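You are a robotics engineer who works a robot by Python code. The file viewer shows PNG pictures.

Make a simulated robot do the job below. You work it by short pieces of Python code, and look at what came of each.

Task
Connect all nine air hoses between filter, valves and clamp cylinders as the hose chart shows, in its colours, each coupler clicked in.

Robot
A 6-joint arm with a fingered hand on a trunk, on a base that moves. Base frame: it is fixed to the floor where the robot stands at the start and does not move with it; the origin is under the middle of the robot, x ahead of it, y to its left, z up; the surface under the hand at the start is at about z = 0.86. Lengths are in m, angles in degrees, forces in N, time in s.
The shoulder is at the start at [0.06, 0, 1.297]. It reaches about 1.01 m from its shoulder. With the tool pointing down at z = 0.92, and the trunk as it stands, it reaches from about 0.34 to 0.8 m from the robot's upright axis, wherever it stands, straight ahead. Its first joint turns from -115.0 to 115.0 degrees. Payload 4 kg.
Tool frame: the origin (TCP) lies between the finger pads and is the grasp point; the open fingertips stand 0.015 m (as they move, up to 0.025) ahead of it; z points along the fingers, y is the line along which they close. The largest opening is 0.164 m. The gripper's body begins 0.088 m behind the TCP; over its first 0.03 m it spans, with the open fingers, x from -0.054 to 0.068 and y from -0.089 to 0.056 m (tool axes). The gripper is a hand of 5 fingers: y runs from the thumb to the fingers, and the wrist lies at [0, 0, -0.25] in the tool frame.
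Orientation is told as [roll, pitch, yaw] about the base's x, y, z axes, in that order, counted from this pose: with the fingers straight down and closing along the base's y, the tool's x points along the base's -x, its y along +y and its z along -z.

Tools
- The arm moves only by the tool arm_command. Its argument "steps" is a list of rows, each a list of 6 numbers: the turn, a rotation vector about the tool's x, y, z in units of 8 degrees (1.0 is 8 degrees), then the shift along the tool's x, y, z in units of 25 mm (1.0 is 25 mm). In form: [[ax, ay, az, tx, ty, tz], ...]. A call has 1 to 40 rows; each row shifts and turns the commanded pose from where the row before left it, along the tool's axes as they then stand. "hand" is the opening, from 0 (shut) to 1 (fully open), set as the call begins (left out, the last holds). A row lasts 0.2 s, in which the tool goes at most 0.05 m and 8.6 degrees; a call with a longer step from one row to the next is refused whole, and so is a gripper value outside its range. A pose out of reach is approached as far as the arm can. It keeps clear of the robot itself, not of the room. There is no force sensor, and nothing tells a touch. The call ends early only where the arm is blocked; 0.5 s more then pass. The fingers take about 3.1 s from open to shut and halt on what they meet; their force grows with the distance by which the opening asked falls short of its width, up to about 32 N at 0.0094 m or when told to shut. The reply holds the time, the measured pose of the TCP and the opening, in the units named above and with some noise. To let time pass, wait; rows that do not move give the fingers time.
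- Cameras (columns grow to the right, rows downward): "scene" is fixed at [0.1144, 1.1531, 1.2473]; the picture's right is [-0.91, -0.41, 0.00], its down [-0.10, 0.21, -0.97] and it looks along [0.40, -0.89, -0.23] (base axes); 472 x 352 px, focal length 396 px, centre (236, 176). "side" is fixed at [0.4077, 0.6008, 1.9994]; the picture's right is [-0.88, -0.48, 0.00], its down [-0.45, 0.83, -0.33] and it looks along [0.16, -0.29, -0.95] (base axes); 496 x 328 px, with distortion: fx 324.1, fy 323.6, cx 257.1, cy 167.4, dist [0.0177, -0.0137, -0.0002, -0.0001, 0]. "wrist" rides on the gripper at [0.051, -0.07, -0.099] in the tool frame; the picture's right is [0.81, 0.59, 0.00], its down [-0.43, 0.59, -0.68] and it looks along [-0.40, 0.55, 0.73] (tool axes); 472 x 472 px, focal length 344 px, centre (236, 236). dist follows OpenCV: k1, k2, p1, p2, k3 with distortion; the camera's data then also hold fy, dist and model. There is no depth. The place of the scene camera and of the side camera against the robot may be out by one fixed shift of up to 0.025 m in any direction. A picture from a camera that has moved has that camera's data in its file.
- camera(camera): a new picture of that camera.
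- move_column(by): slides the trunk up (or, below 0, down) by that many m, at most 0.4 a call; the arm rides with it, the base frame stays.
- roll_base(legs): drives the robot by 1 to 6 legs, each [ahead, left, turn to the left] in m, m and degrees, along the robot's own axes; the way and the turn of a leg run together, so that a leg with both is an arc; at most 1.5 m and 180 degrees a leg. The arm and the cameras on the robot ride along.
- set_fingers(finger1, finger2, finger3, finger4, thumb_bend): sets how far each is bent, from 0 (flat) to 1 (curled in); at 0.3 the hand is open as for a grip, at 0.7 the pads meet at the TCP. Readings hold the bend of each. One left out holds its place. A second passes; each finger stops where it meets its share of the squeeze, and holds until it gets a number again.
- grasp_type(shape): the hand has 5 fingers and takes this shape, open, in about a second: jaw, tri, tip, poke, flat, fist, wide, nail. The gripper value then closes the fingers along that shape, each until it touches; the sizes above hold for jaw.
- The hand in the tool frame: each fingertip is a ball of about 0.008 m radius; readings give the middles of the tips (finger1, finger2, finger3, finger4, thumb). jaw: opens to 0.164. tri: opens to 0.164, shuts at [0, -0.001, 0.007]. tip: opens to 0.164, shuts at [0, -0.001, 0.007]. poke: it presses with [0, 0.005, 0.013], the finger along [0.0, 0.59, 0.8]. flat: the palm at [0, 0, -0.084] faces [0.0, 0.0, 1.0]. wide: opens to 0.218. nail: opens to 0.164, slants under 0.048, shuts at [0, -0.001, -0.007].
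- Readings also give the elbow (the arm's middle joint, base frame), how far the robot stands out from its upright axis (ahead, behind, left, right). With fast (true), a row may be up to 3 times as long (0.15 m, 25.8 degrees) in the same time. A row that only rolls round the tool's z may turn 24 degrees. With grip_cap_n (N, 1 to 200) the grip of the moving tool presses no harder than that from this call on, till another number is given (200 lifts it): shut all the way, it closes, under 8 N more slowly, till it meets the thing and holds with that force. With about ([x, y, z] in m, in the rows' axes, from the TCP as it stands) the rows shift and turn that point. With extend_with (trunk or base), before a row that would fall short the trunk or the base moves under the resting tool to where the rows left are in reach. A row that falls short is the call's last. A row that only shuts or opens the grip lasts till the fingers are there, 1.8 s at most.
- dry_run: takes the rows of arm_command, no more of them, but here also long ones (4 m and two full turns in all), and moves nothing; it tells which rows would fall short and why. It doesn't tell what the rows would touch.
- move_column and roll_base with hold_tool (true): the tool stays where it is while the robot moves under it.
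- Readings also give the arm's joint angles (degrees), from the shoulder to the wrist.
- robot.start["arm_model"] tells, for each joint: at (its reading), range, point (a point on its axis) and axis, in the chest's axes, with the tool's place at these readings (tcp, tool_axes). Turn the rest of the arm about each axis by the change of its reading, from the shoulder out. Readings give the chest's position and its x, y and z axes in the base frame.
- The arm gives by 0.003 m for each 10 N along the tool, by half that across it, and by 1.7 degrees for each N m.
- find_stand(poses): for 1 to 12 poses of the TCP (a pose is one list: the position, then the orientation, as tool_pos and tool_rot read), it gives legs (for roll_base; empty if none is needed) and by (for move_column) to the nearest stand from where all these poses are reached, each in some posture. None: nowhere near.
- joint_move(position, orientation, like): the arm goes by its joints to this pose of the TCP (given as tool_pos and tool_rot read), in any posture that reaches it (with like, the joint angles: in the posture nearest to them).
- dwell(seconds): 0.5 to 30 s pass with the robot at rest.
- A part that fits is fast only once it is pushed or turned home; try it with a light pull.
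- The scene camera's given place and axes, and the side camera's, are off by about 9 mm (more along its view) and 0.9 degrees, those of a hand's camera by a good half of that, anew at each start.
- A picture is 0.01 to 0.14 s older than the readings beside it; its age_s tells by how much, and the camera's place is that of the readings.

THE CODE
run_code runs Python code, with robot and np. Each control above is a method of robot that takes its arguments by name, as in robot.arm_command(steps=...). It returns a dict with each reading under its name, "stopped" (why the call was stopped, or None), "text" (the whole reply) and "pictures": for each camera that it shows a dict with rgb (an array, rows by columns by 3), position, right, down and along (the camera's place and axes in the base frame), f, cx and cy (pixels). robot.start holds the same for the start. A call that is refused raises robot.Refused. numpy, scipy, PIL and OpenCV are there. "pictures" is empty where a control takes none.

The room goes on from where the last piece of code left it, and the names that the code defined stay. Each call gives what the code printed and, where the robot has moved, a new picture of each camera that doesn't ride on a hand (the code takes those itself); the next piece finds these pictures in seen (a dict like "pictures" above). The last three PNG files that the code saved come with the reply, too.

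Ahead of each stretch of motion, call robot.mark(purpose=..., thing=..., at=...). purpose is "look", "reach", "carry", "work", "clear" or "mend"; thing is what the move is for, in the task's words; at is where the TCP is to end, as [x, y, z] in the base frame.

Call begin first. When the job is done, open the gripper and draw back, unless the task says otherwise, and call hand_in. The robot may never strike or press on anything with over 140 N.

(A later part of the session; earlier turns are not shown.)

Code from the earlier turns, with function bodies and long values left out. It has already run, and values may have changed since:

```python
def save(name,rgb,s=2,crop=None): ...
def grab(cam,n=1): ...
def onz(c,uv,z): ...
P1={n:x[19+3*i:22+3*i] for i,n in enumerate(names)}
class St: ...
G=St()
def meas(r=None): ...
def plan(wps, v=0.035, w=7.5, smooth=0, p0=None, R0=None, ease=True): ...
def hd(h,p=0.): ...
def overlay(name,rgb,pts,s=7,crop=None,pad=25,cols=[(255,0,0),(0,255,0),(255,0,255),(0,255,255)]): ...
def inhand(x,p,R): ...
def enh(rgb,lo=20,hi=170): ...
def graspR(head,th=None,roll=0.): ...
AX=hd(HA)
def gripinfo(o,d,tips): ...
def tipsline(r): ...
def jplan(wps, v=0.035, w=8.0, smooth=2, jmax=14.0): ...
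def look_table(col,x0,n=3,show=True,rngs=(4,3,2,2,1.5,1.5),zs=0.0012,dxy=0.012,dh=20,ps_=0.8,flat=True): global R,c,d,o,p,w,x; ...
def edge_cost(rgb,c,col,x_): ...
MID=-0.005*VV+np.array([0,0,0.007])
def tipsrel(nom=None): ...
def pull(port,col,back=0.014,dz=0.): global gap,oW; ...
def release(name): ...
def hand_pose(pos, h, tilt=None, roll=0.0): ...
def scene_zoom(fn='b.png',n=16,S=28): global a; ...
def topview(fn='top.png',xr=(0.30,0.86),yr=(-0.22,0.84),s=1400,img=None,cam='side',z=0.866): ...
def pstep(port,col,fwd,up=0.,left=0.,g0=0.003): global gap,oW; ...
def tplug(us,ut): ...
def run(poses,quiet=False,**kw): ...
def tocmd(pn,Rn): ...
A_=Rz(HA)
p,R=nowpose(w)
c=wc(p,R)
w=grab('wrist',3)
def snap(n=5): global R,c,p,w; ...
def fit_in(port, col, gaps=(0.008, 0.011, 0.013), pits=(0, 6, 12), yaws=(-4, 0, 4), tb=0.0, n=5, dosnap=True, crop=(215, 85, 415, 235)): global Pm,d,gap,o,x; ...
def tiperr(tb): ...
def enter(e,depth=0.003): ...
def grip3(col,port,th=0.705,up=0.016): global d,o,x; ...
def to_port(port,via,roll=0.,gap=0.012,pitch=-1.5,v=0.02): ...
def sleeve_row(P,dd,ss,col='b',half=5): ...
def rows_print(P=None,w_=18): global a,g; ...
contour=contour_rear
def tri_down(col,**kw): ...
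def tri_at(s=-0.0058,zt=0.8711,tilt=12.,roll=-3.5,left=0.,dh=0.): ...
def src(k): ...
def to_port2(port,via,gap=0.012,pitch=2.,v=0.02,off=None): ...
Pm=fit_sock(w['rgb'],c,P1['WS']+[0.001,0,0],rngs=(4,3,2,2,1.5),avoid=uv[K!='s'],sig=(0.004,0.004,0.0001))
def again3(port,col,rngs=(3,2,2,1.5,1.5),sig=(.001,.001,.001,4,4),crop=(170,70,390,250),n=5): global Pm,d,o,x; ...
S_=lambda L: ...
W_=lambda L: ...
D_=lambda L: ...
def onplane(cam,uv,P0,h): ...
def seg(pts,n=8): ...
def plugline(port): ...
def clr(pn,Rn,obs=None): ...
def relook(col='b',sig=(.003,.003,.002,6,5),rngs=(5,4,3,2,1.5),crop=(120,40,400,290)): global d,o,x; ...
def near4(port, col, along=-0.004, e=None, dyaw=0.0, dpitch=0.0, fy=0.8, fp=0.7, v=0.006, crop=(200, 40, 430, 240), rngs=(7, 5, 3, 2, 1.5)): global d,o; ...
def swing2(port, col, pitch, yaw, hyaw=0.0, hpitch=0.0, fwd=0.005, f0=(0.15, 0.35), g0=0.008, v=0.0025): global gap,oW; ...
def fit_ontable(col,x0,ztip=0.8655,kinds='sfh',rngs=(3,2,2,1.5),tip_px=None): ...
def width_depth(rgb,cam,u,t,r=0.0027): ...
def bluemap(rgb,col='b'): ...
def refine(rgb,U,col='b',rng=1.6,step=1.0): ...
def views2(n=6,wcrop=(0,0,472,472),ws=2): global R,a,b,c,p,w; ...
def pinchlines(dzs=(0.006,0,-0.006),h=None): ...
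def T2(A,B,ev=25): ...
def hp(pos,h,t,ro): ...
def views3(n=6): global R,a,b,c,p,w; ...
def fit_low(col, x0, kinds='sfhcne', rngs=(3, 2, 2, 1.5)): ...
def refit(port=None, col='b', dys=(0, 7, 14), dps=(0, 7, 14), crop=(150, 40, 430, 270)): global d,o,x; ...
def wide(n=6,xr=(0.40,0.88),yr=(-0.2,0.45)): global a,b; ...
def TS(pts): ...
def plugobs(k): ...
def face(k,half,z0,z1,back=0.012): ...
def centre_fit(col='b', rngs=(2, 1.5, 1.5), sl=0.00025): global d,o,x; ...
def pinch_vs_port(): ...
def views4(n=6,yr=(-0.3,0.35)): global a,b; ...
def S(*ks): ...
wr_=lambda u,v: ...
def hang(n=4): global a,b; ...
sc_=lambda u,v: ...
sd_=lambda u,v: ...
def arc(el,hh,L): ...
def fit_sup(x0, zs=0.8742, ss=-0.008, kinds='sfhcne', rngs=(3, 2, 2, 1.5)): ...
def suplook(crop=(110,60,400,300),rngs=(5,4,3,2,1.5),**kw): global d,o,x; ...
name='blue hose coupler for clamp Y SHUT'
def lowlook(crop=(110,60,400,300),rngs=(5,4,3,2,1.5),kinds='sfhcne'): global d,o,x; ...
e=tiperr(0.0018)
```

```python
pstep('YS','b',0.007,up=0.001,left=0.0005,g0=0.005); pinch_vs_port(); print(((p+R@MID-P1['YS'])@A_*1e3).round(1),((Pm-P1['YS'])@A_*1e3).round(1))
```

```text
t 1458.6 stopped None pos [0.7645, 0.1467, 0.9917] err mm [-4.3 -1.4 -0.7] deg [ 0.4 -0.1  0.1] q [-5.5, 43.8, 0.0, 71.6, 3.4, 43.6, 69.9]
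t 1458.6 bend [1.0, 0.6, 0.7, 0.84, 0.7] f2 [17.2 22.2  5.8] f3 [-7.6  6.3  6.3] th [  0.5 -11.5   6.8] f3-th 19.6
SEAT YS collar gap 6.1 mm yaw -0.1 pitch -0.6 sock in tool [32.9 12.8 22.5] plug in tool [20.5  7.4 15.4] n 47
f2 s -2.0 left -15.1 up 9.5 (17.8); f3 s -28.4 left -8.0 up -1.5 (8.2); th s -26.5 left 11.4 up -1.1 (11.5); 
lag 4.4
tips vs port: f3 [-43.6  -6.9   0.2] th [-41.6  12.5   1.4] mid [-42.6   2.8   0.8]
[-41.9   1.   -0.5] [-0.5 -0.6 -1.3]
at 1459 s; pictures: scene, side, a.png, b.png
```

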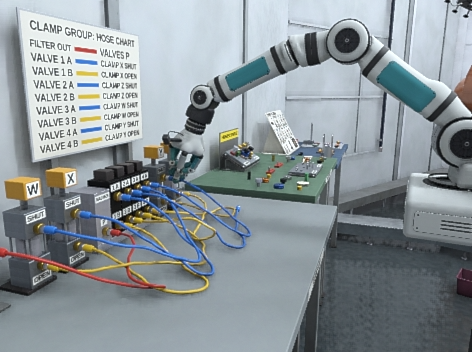

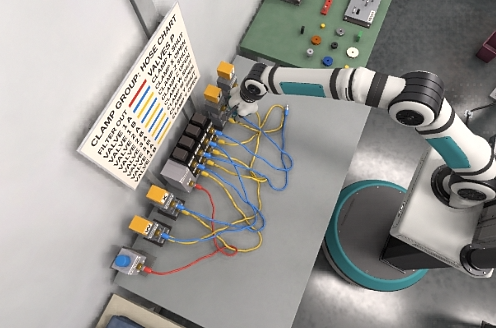

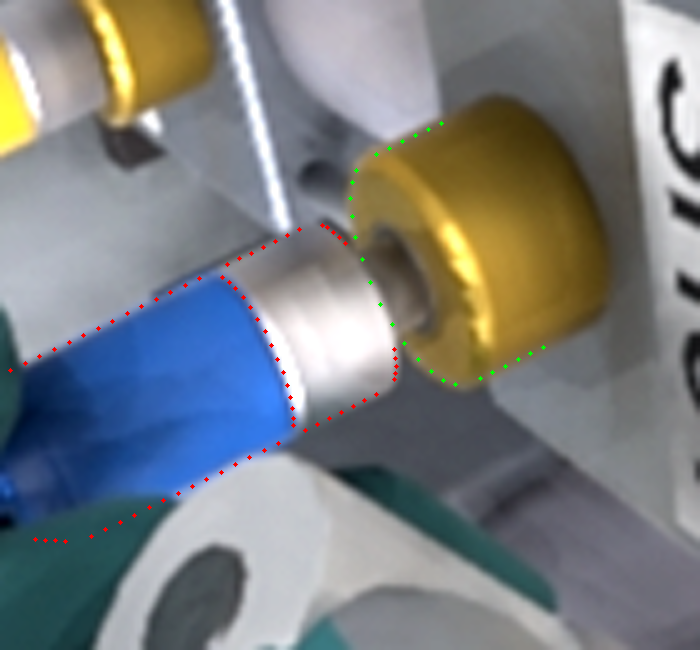

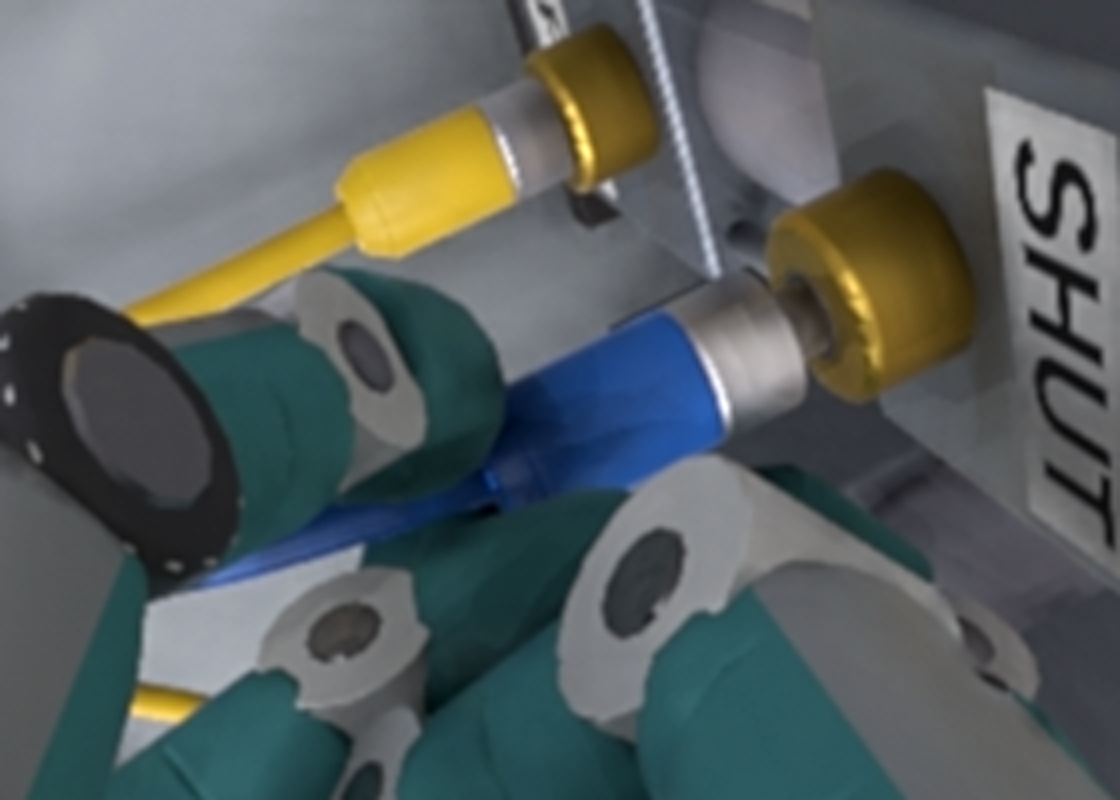

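```python
pstep('YS','b',0.008,up=0.0005,left=0.,g0=0.002); pinch_vs_port(); print(((p+R@MID-P1['YS'])@A_*1e3).round(1),((Pm-P1['YS'])@A_*1e3).round(1))
```

```text
t 1459.7 stopped None pos [0.7722, 0.1467, 0.9926] err mm [-4.6 -2.2 -0.3] deg [0.5 0.  0.1] q [-5.5, 45.3, 0.0, 69.0, 3.4, 44.8, 69.9]
t 1459.7 bend [1.0, 0.6, 0.7, 0.84, 0.7] f2 [17.2 22.2  5.8] f3 [-7.9  3.8  7.2] th [ -0.1 -13.6   7.5] f3-th 19.1
SEAT YS collar gap 0.5 mm yaw -1.0 pitch -0.3 sock in tool [26.4  9.1 20.2] plug in tool [18.8  5.4 15.4] n 51
f2 s 0.5 left -16.5 up 10.3 (19.4); f3 s -26.9 left -7.5 up -1.8 (7.7); th s -25.4 left 11.5 up -1.3 (11.6); 
lag 4.8
tips vs port: f3 [-36.6  -5.9  -0.3] th [-34.8  13.    0.9] mid [-35.7   3.5   0.3]
[-34.2   0.2   0.2] [-0.5 -0.1 -1.1]
at 1460 s; pictures: scene, side, a.png, b.png
```

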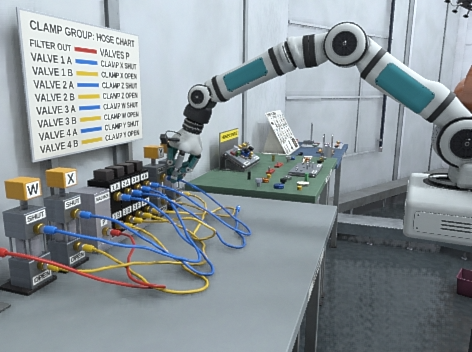

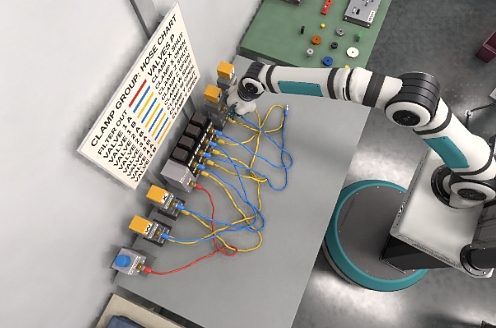

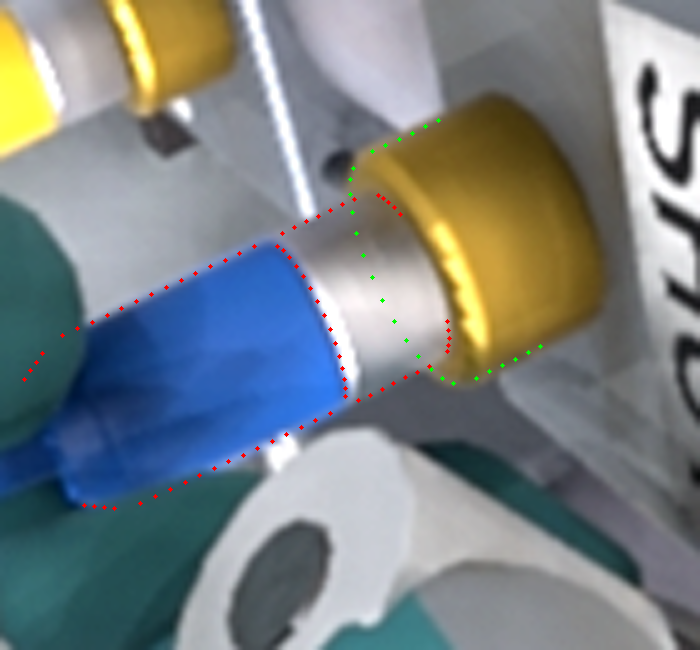

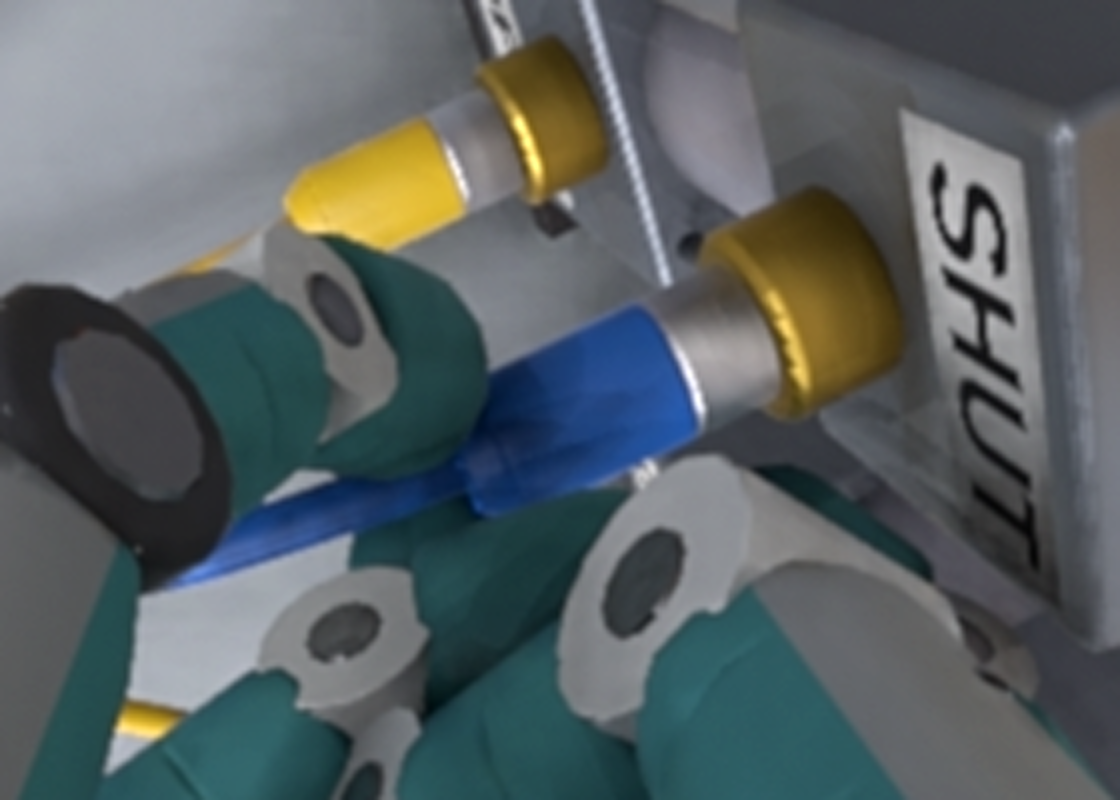

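```python
robot.mark(purpose='work',thing=name,at=[float(v) for v in G.p-AX*0.015])
im=pull('YS','b',back=0.015); print('lag %.1f'%((G.p-meas()[0])@AX*1e3)); pinch_vs_port(); save('c.png',enh(w['rgb'],5,200),4,(110,70,420,290))
b=grab('side',16); topview('top.png',xr=(0.46,0.76),yr=(-0.1,0.32),s=3400,img=b['rgb'],z=0.866)
```

```text
t 1461.0 stopped None pos [0.7643, 0.1483, 0.9938] err mm [2.4 0.9 0.9] deg [ 0.5 -0.5  0.2] q [-5.6, 42.8, 0.0, 73.2, 3.6, 42.2, 69.7]
t 1461.0 bend [1.0, 0.6, 0.68, 0.84, 0.71] f2 [17.2 22.2  5.8] f3 [-6.1 11.2  8.6] th [-0.2 -6.9  6.6] f3-th 19.1
SEAT YS collar gap -0.1 mm yaw 1.5 pitch 1.9 sock in tool [32.1 13.5 23.8] plug in tool [24.  11.4 20.2] n 56
f2 s -8.0 left -12.2 up 12.5 (17.5); f3 s -31.1 left -8.7 up 1.2 (8.7); th s -31.5 left 10.4 up 3.1 (10.9); 
lag -2.5
tips vs port: f3 [-39.9 -10.2   0. ] th [-40.8   8.8   2.7] mid [-40.4  -0.7   1.4]
at 1461 s; pictures: scene, side, a.png, c.png, top.png
```

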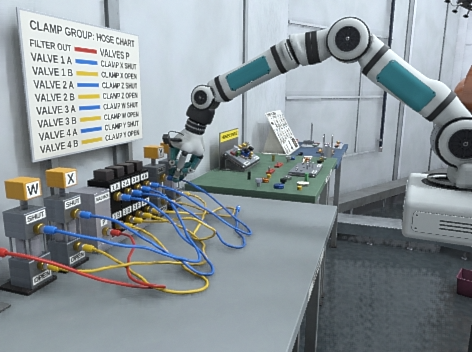

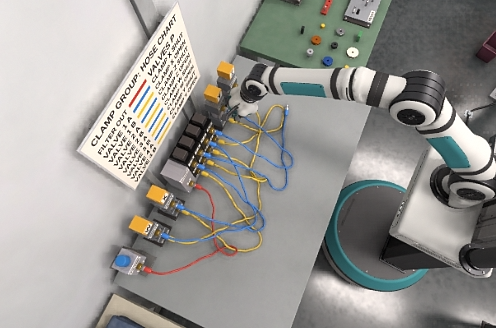

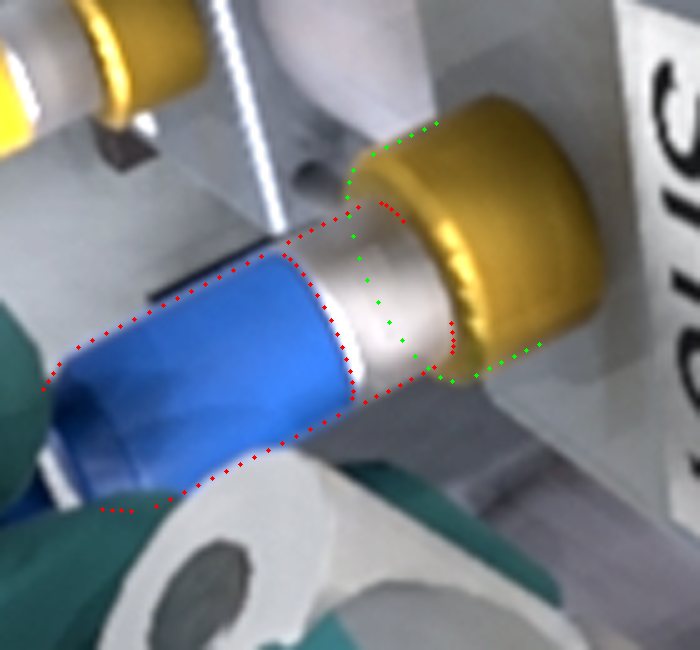

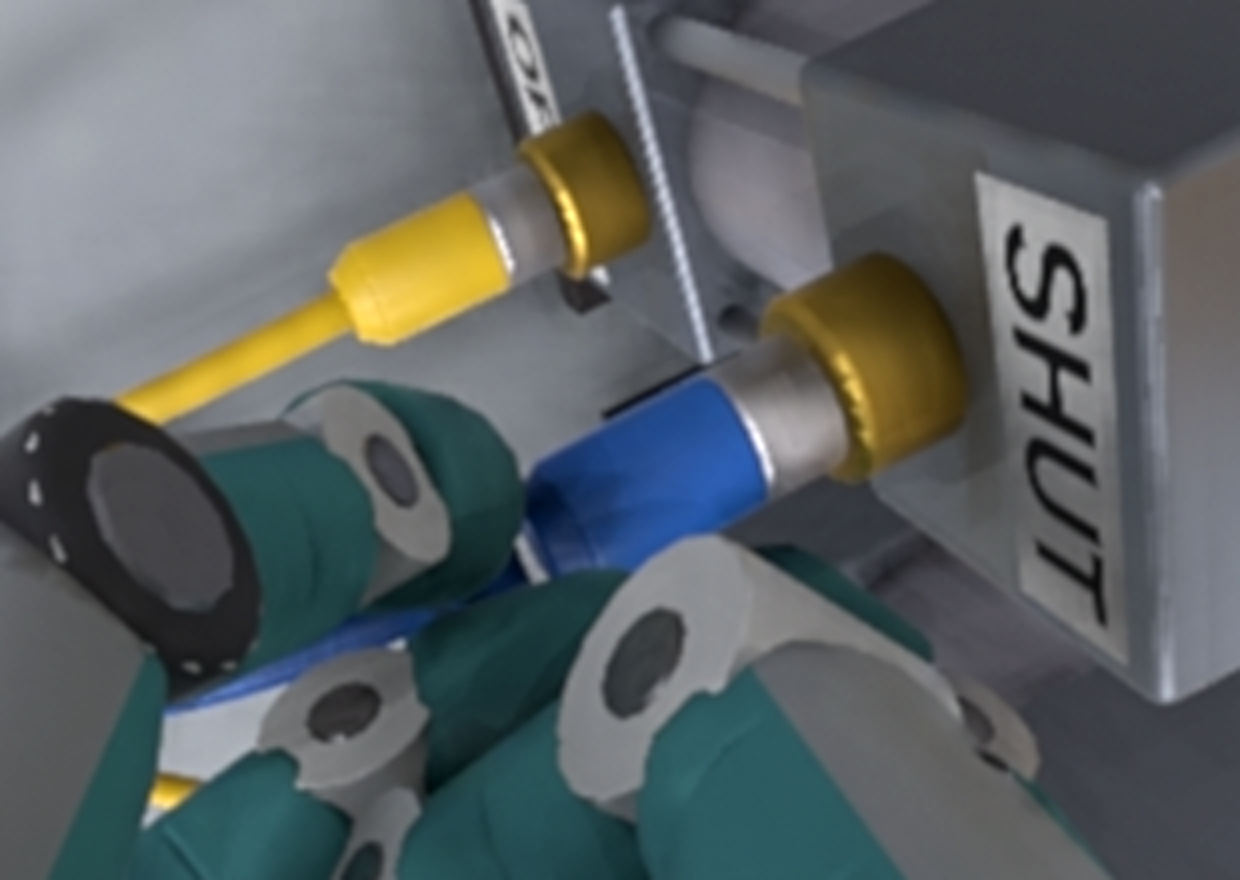

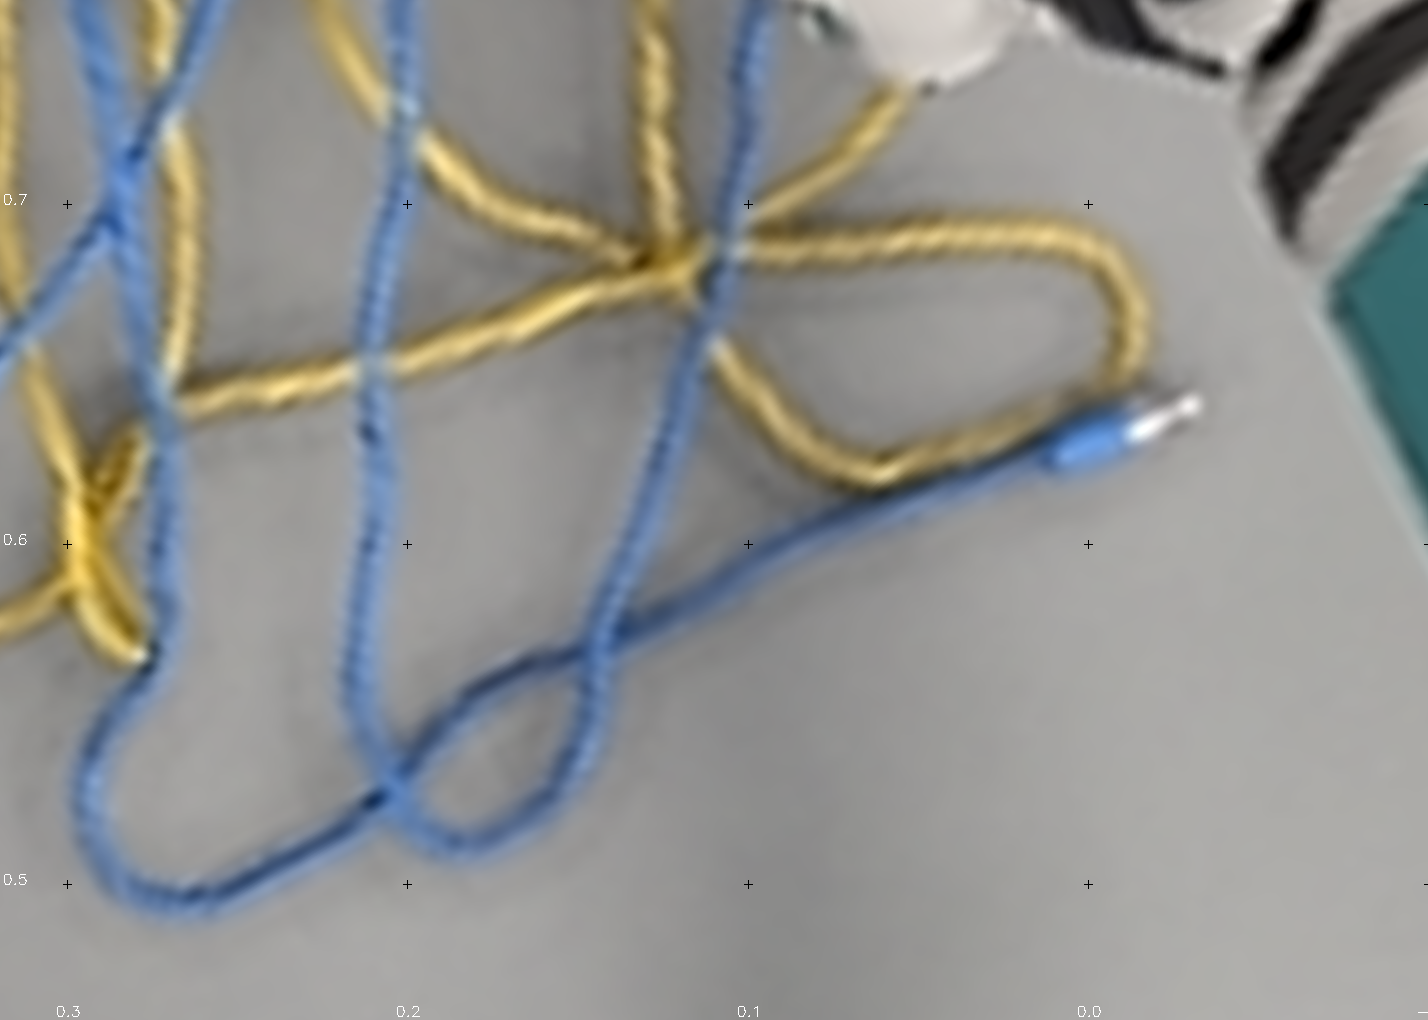

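```python
release(name); name='blue hose coupler for clamp Z SHUT'
x=tplug((1085,445),(1198,403)); x[:2]+=[-0.003,0.002]; x[2]=0.869; print(x.round(4))
Mn=x[:3]-0.014*hd(x[3],x[4]); pg,Rg=hand_pose(Mn+[0,0,0.034],x[3]+4,14,2)
robot.mark(purpose='reach',thing=name,at=[float(v) for v in hand_pose(Mn,x[3]+4,14,2)[0]])
ps=jplan([(G.p-AX*0.006+[0,0,0.028],G.R,0.012,'L'),(G.p-AX*0.03+[0,-0.016,0.052],G.R,0.022,'L'),hp((0.675,0.06,1.0),-30,18,2),(pg+[0.002,0.003,0.03],Rg),(pg,Rg,0.014,'L')],v=0.035,smooth=1.5)
r=run(ps); tipsline(r)
look_table('b',x,n=5,zs=0.002,ps_=2); y=fit_low('b',x); print(y.round(4)); save('b.png',w['rgb'],2.5)
```

```text
t 1462.0 bend [1.0, 0.6, 0.66, 0.84, 0.66] f2 [17.2 22.2  5.8] f3 [-9.7 12.6  6.3] th [ -0.7 -14.9   6.3] f3-th 28.9
[  0.6301  -0.0079   0.869  -69.6108   0.    ]
rows 17 qmin [ -6.  31.  73. -18.  41.  70.] qmax [  1.  43.  96.   3.  45. 150.]  zmin 0.911 zmax 1.040
t 1465.7 stopped None pos [0.626, 0.002, 0.9093] err mm [ 0.6 -1.9 -1.2] deg [ 0.5 -0.2 -0. ] q [1.2, 36.5, 0.0, 95.9, -17.4, 40.8, 149.5]
t 1465.7 bend [1.0, 0.6, 0.66, 0.84, 0.66] f2 [17.2 22.2  5.8] f3 [-9.7 12.6  6.3] th [  0.1 -16.3   6.7] f3-th 30.5
off [-0.  -1.3 -1.4] fit [ 0.633  -0.0099  0.8691] [-68.7  -0.8] {'s': (14, 0.08), 'f': (14, 0.01), 'h': (0, None), 'c': (14, -0.37), 'n': (17, 0.47), 'e': (10, -0.14), 't': (7, 0.16)} sd [0.28 0.27 0.72 0.41 0.82]
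a.png crop (90, 20, 400, 300) s 3
[  0.6328  -0.01     0.8687 -68.8629  -0.7818]
at 1466 s; pictures: scene, side, a.png, b.png
```

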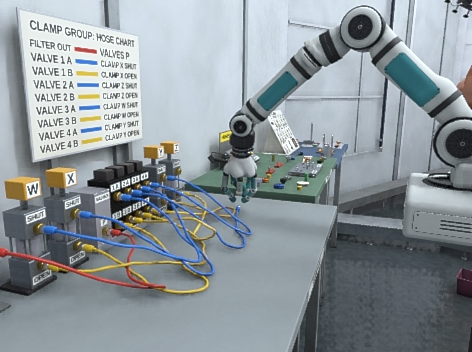

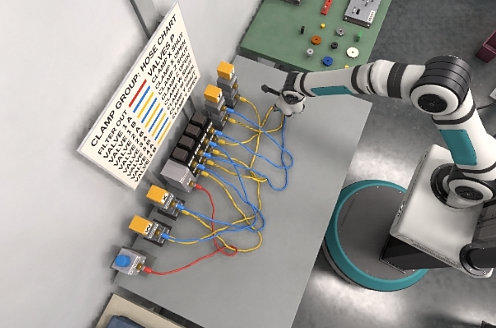

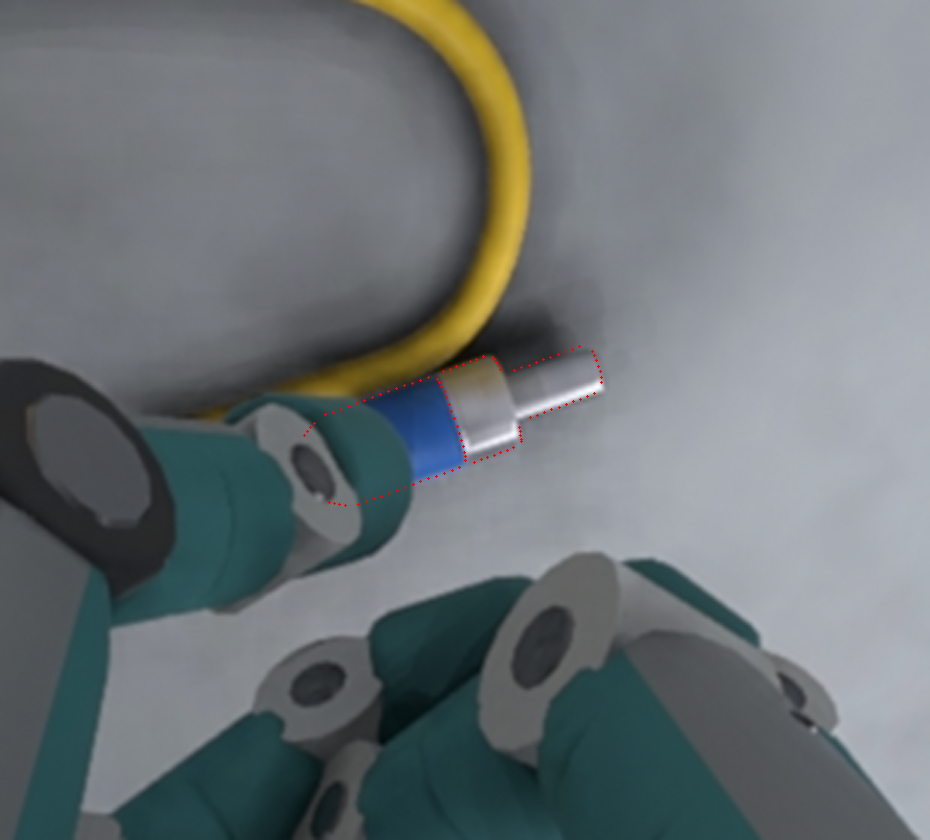

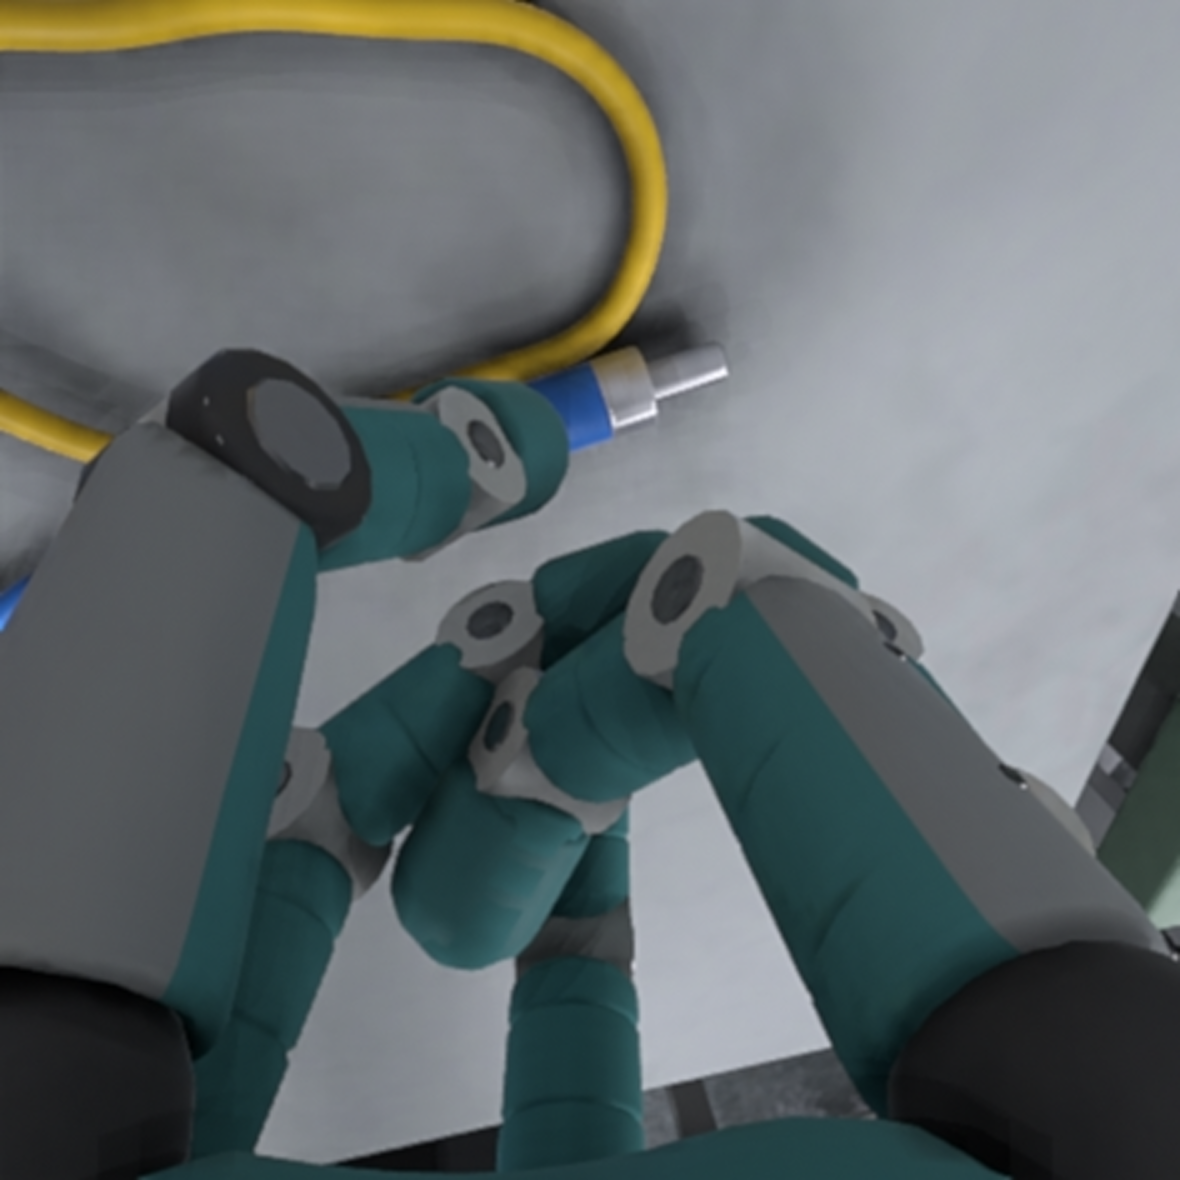

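```python
x=y.copy(); dd=hd(x[3]); rt=hd(x[3]-90)
TO=np.array(G.last['fingertips'])[[2,4]]; Rn=graspR(x[3]+2,14,2)
def at_(M,Rn=None,T=None):
    return M-Rn@(TO if T is None else T).mean(0),Rn
M0=x[:3]-0.008*dd; M0[2]=0.8762
w0=tocmd(*at_(M0,Rn)); print((TO@Rn.T+at_(M0,Rn)[0]).round(4))
robot.mark(purpose='work',thing=name,at=[float(v) for v in w0[0]+rt*0.023])
r=run(plan([(w0[0]+[0,0,0.008],w0[1],0.009),(w0[0],w0[1],0.004),(w0[0]+rt*0.014,w0[1],0.005),(w0[0]+rt*0.023-[0,0,0.003],w0[1],0.005)],smooth=0.6)); tipsline(r)
x[:3]+=rt*0.02; look_table('b',x,n=5,zs=0.002,ps_=2,dxy=0.01,dh=15); y=fit_low('b',x); print(y.round(4)); gripinfo(*inhand(y,p,R),G.last['fingertips']); save('b.png',w['rgb'],2.5)
```

```text
[[ 0.6158 -0.0083  0.8758]
 [ 0.644   0.0032  0.8766]]
t 1468.2 stopped None pos [0.6105, -0.0139, 0.8813] err mm [ 1.2 -1.  -0.8] deg [ 0.3 -0.4  0.2] q [2.7, 37.7, 0.0, 99.0, -19.9, 36.7, 151.7]
t 1468.2 bend [1.0, 0.6, 0.66, 0.84, 0.66] f2 [17.2 22.2  5.8] f3 [-9.7 12.6  6.3] th [ -0.6 -13.4   4.6] f3-th 27.6
off [ 1.4 -0.9 -1.5] fit [ 0.6078 -0.0181  0.8718] [-85.4   3.1] {'s': (0, None), 'f': (9, 0.08), 'h': (0, None), 'c': (6, -0.05), 'n': (4, 0.13), 'e': (7, -0.07), 't': (3, 0.05)} sd [0.66 0.43 1.11 1.04 1.03]
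a.png crop (90, 20, 400, 300) s 3
[  0.6077  -0.0183   0.8698 -87.4852   4.0021]
f2 s 24.3 left -2.5 up 8.8 (9.1); f3 s -2.3 left -11.6 up 3.8 (12.2); th s -11.6 left 14.3 up 5.6 (15.3);
at 1468 s; pictures: scene, side, a.png, b.png
```

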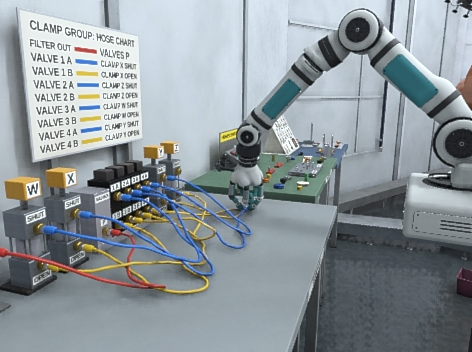

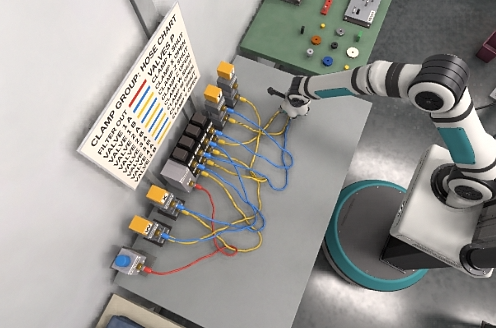

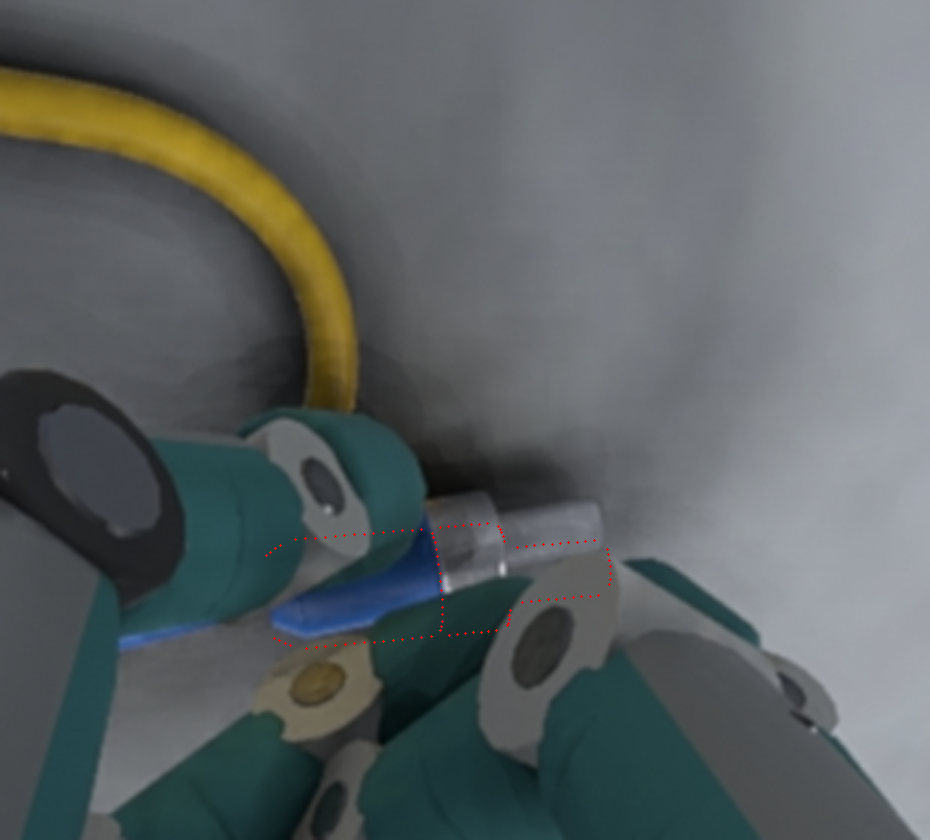

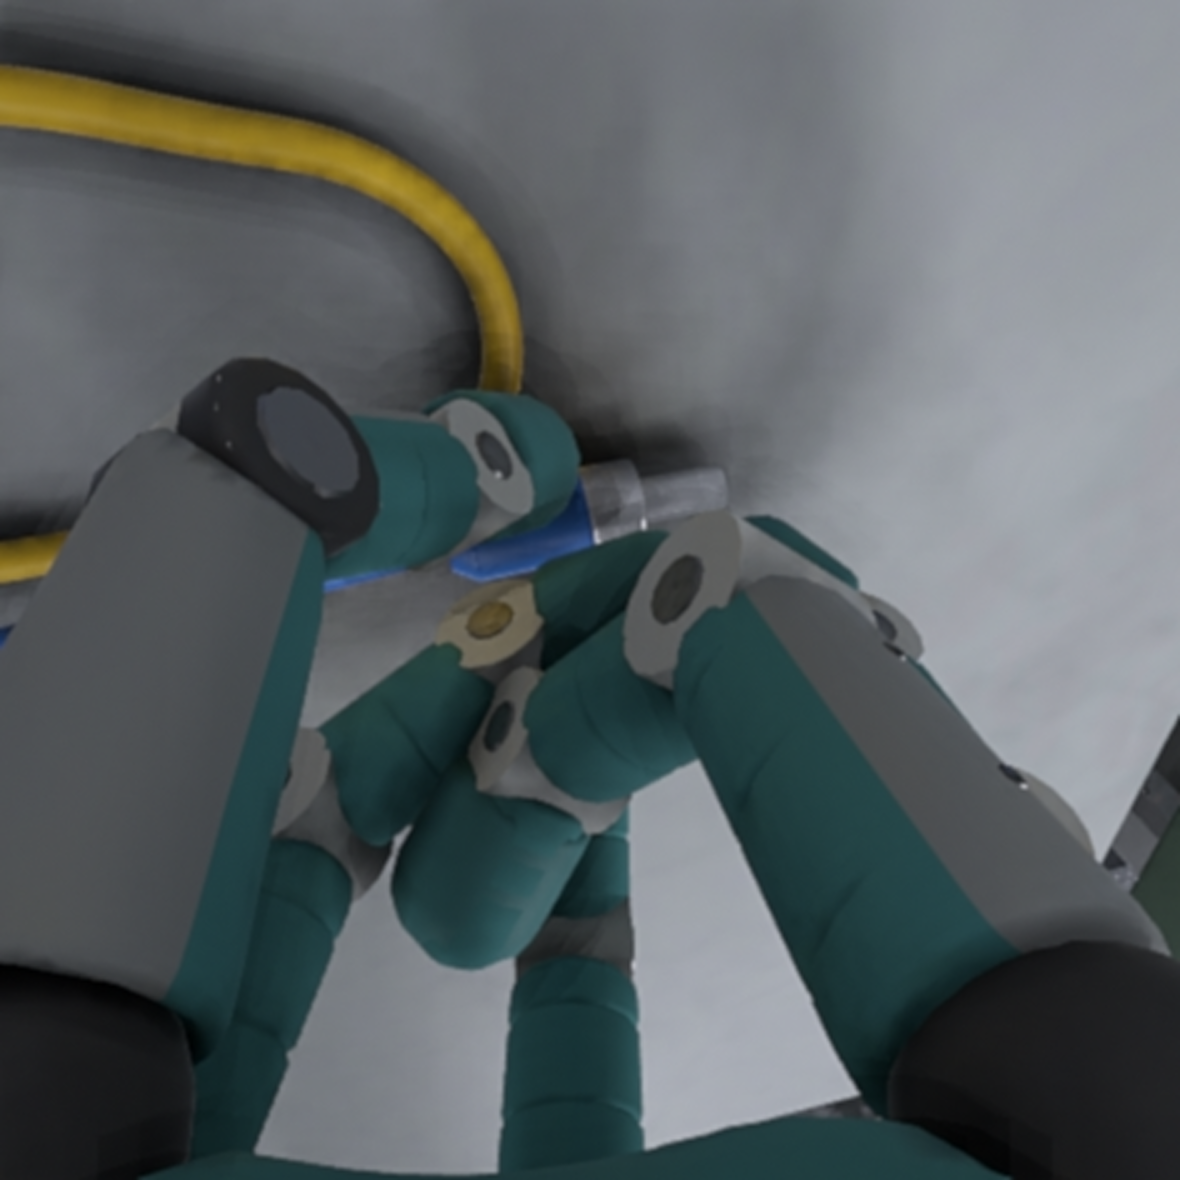

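```python
res=[]
for dl in (0,0.004):
  for hh in (-72,-80):
    x0=np.r_[x[:2]+hd(x[3]+90)[:2]*dl,0.8688,hh,0]; y=fit_low('b',x0,rngs=(8,6,4,3,2,1.5),kinds='fcne'); res.append((edge_cost(w['rgb'],c,'b',y),y))
res.sort(key=lambda a_:a_[0]); print([(round(a_[0]),a_[1].round(4).tolist()) for a_ in res]); x=res[0][1]
overlay('a.png',enh(w['rgb'],5,170),[contour(c,x[:3],hd(*x[3:]))[0]],s=4,crop=(60,60,350,300))
print((np.array(G.last['fingertips'])@R.T+p)[[2,4]].round(4)); gripinfo(*inhand(x,p,R),G.last['fingertips'])
print([onz(c,np.array(u)/2.5,0.865).round(4)[:2].tolist() for u in ((0,95),(300,145),(430,205),(495,300),(502,380),(30,560))])
a=grab('scene',16); save('b.png',a['rgb'],16,(195,175,275,235)); b=grab('side',16); topview('top.png',xr=(0.46,0.76),yr=(-0.1,0.32),s=3400,img=b['rgb'],z=0.866)
```

```text
[(90, [0.6105, -0.0177, 0.8688, -82.1959, -1.6897]), (91, [0.6106, -0.0177, 0.8688, -82.3317, -1.8567]), (91, [0.6106, -0.0177, 0.8688, -82.3586, -1.8903]), (117, [0.6117, -0.0168, 0.8697, -78.4181, -7.7389])]
a.png crop (60, 60, 350, 300) s 4
[[ 0.5958 -0.0163  0.8726]
 [ 0.6211 -0.0056  0.8755]]
f2 s 23.1 left -7.7 up 12.2 (14.4); f3 s -3.5 left -14.3 up 4.2 (14.9); th s -10.8 left 12.3 up 6.0 (13.7); 
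[[0.6659, 0.0529], [0.6624, 0.0209], [0.656, 0.0053], [0.6437, -0.0035], [0.6318, -0.0047], [0.6042, 0.066]]
at 1468 s; pictures: a.png, b.png, top.png
```

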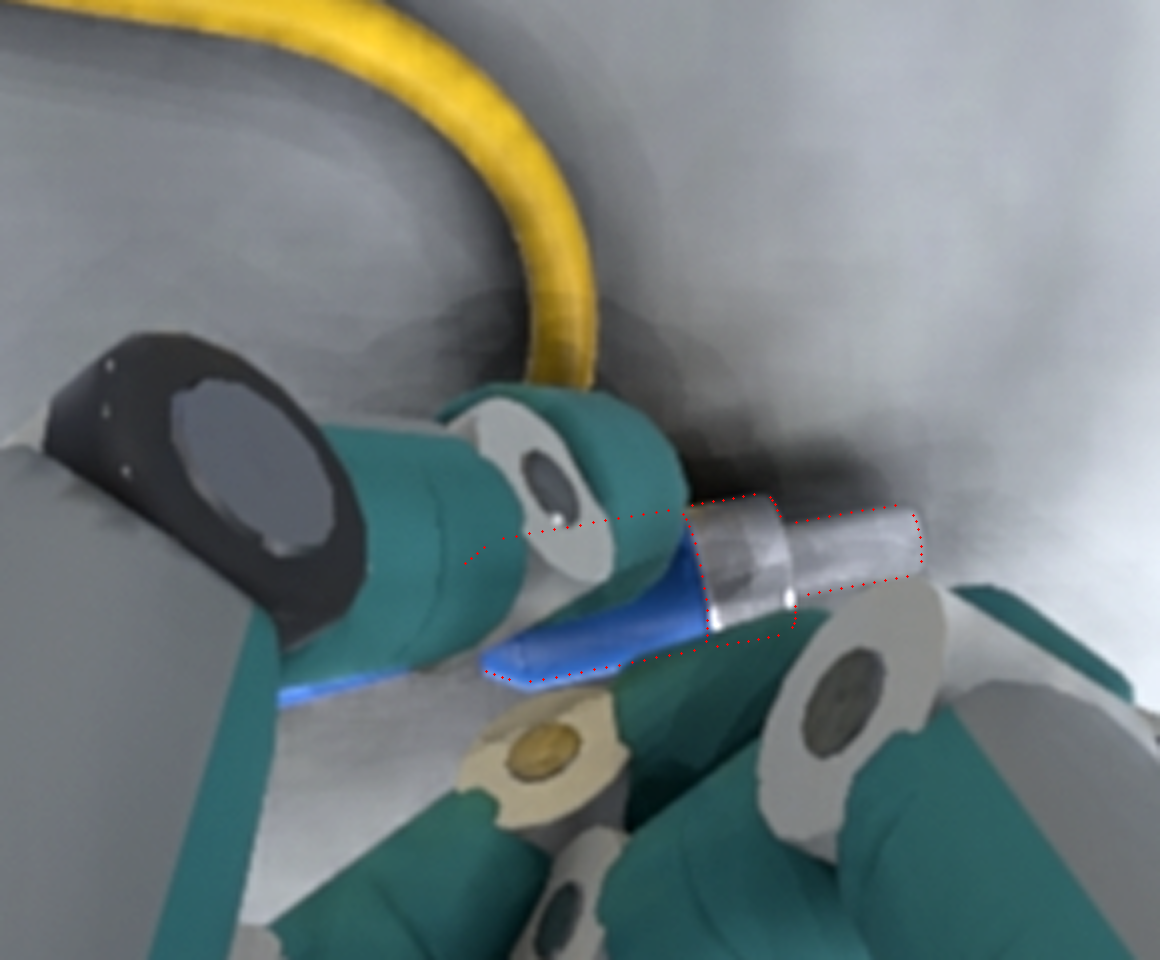

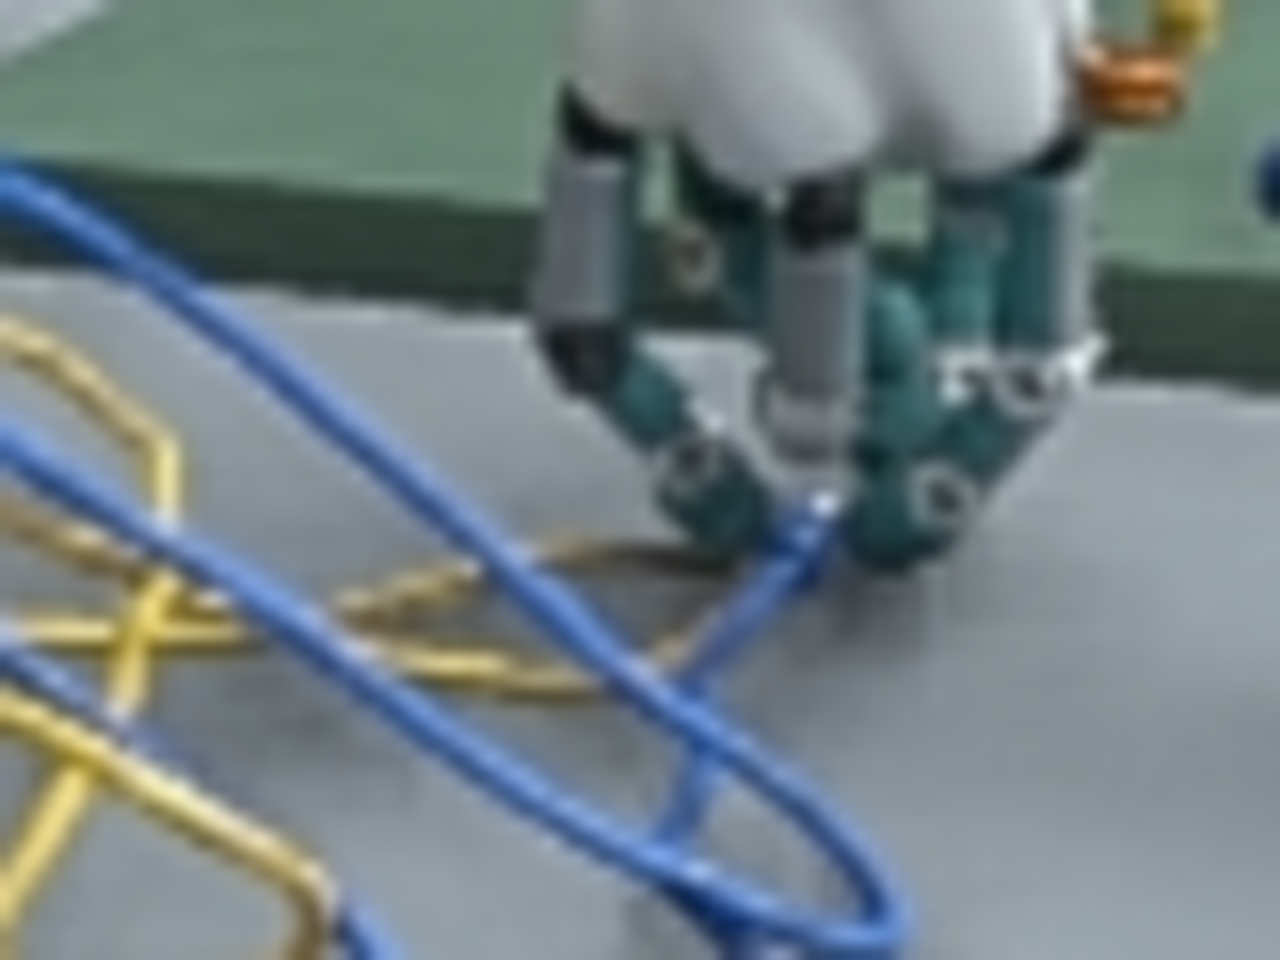

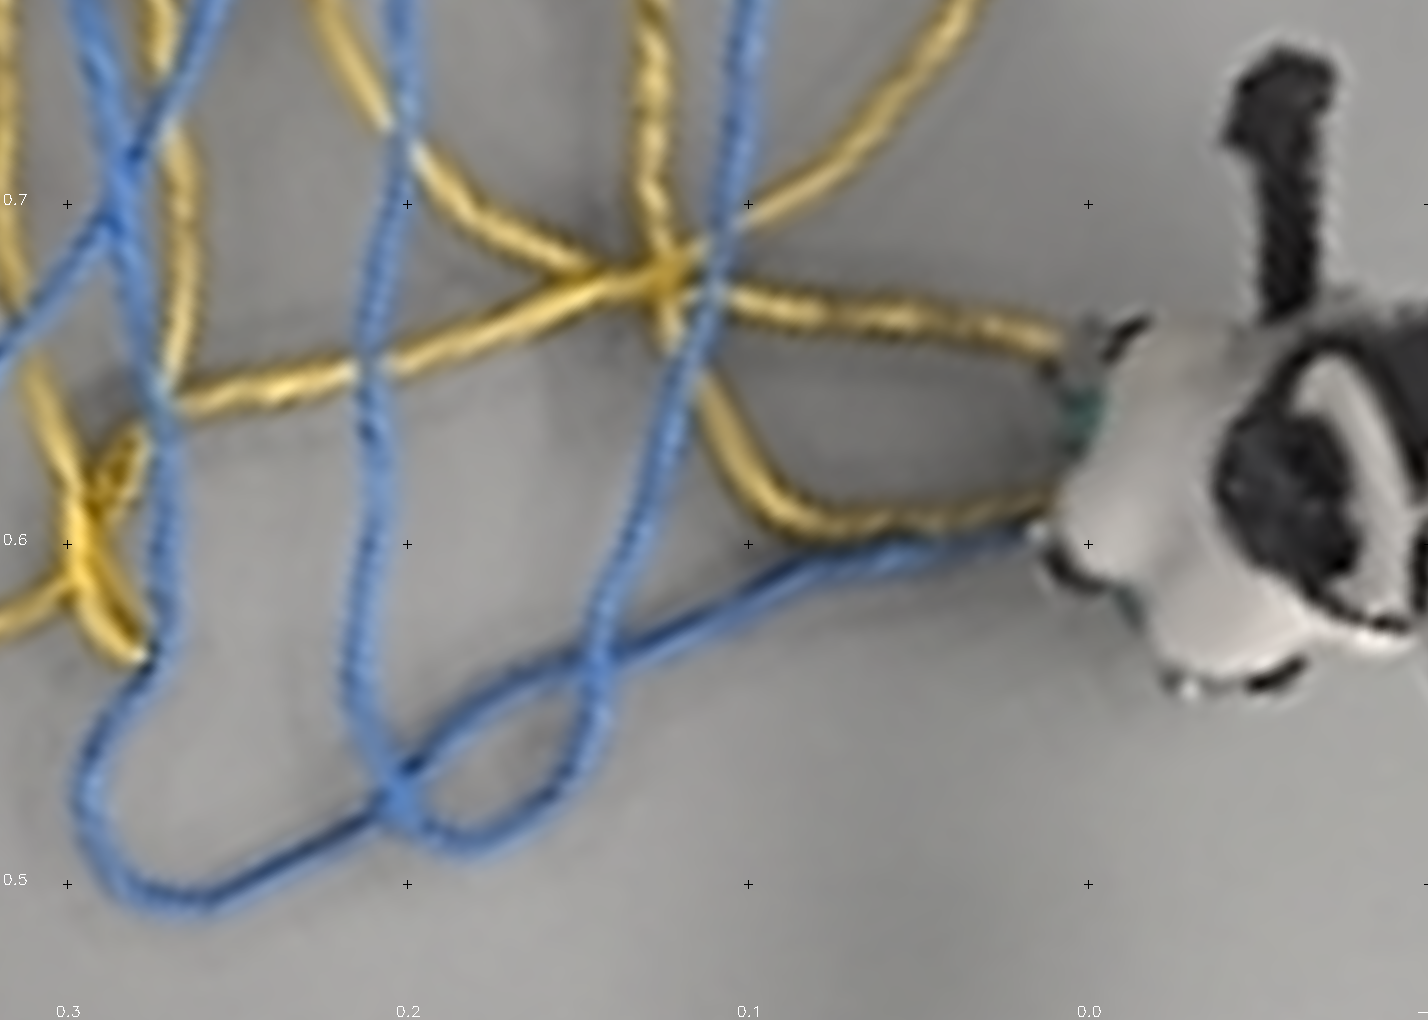

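```python
r=robot.set_fingers(thumb_bend=0.50); G.last=r; tipsline(r)
snap(4); save('a.png',w['rgb'],2.5); print((np.array(G.last['fingertips'])@R.T+p)[[2,4]].round(4))
b=grab('side',12); topview('top.png',xr=(0.46,0.76),yr=(-0.1,0.32),s=3400,img=b['rgb'],z=0.866)
```

```text
t 1469.1 bend [1.0, 0.6, 0.66, 0.84, 0.51] f2 [17.2 22.2  5.8] f3 [-9.7 12.6  6.3] th [  0.4 -45.8   5.9] f3-th 59.3
[[ 0.5961 -0.0166  0.8734]
 [ 0.6467  0.0142  0.8741]]
at 1469 s; pictures: scene, side, a.png, top.png
```

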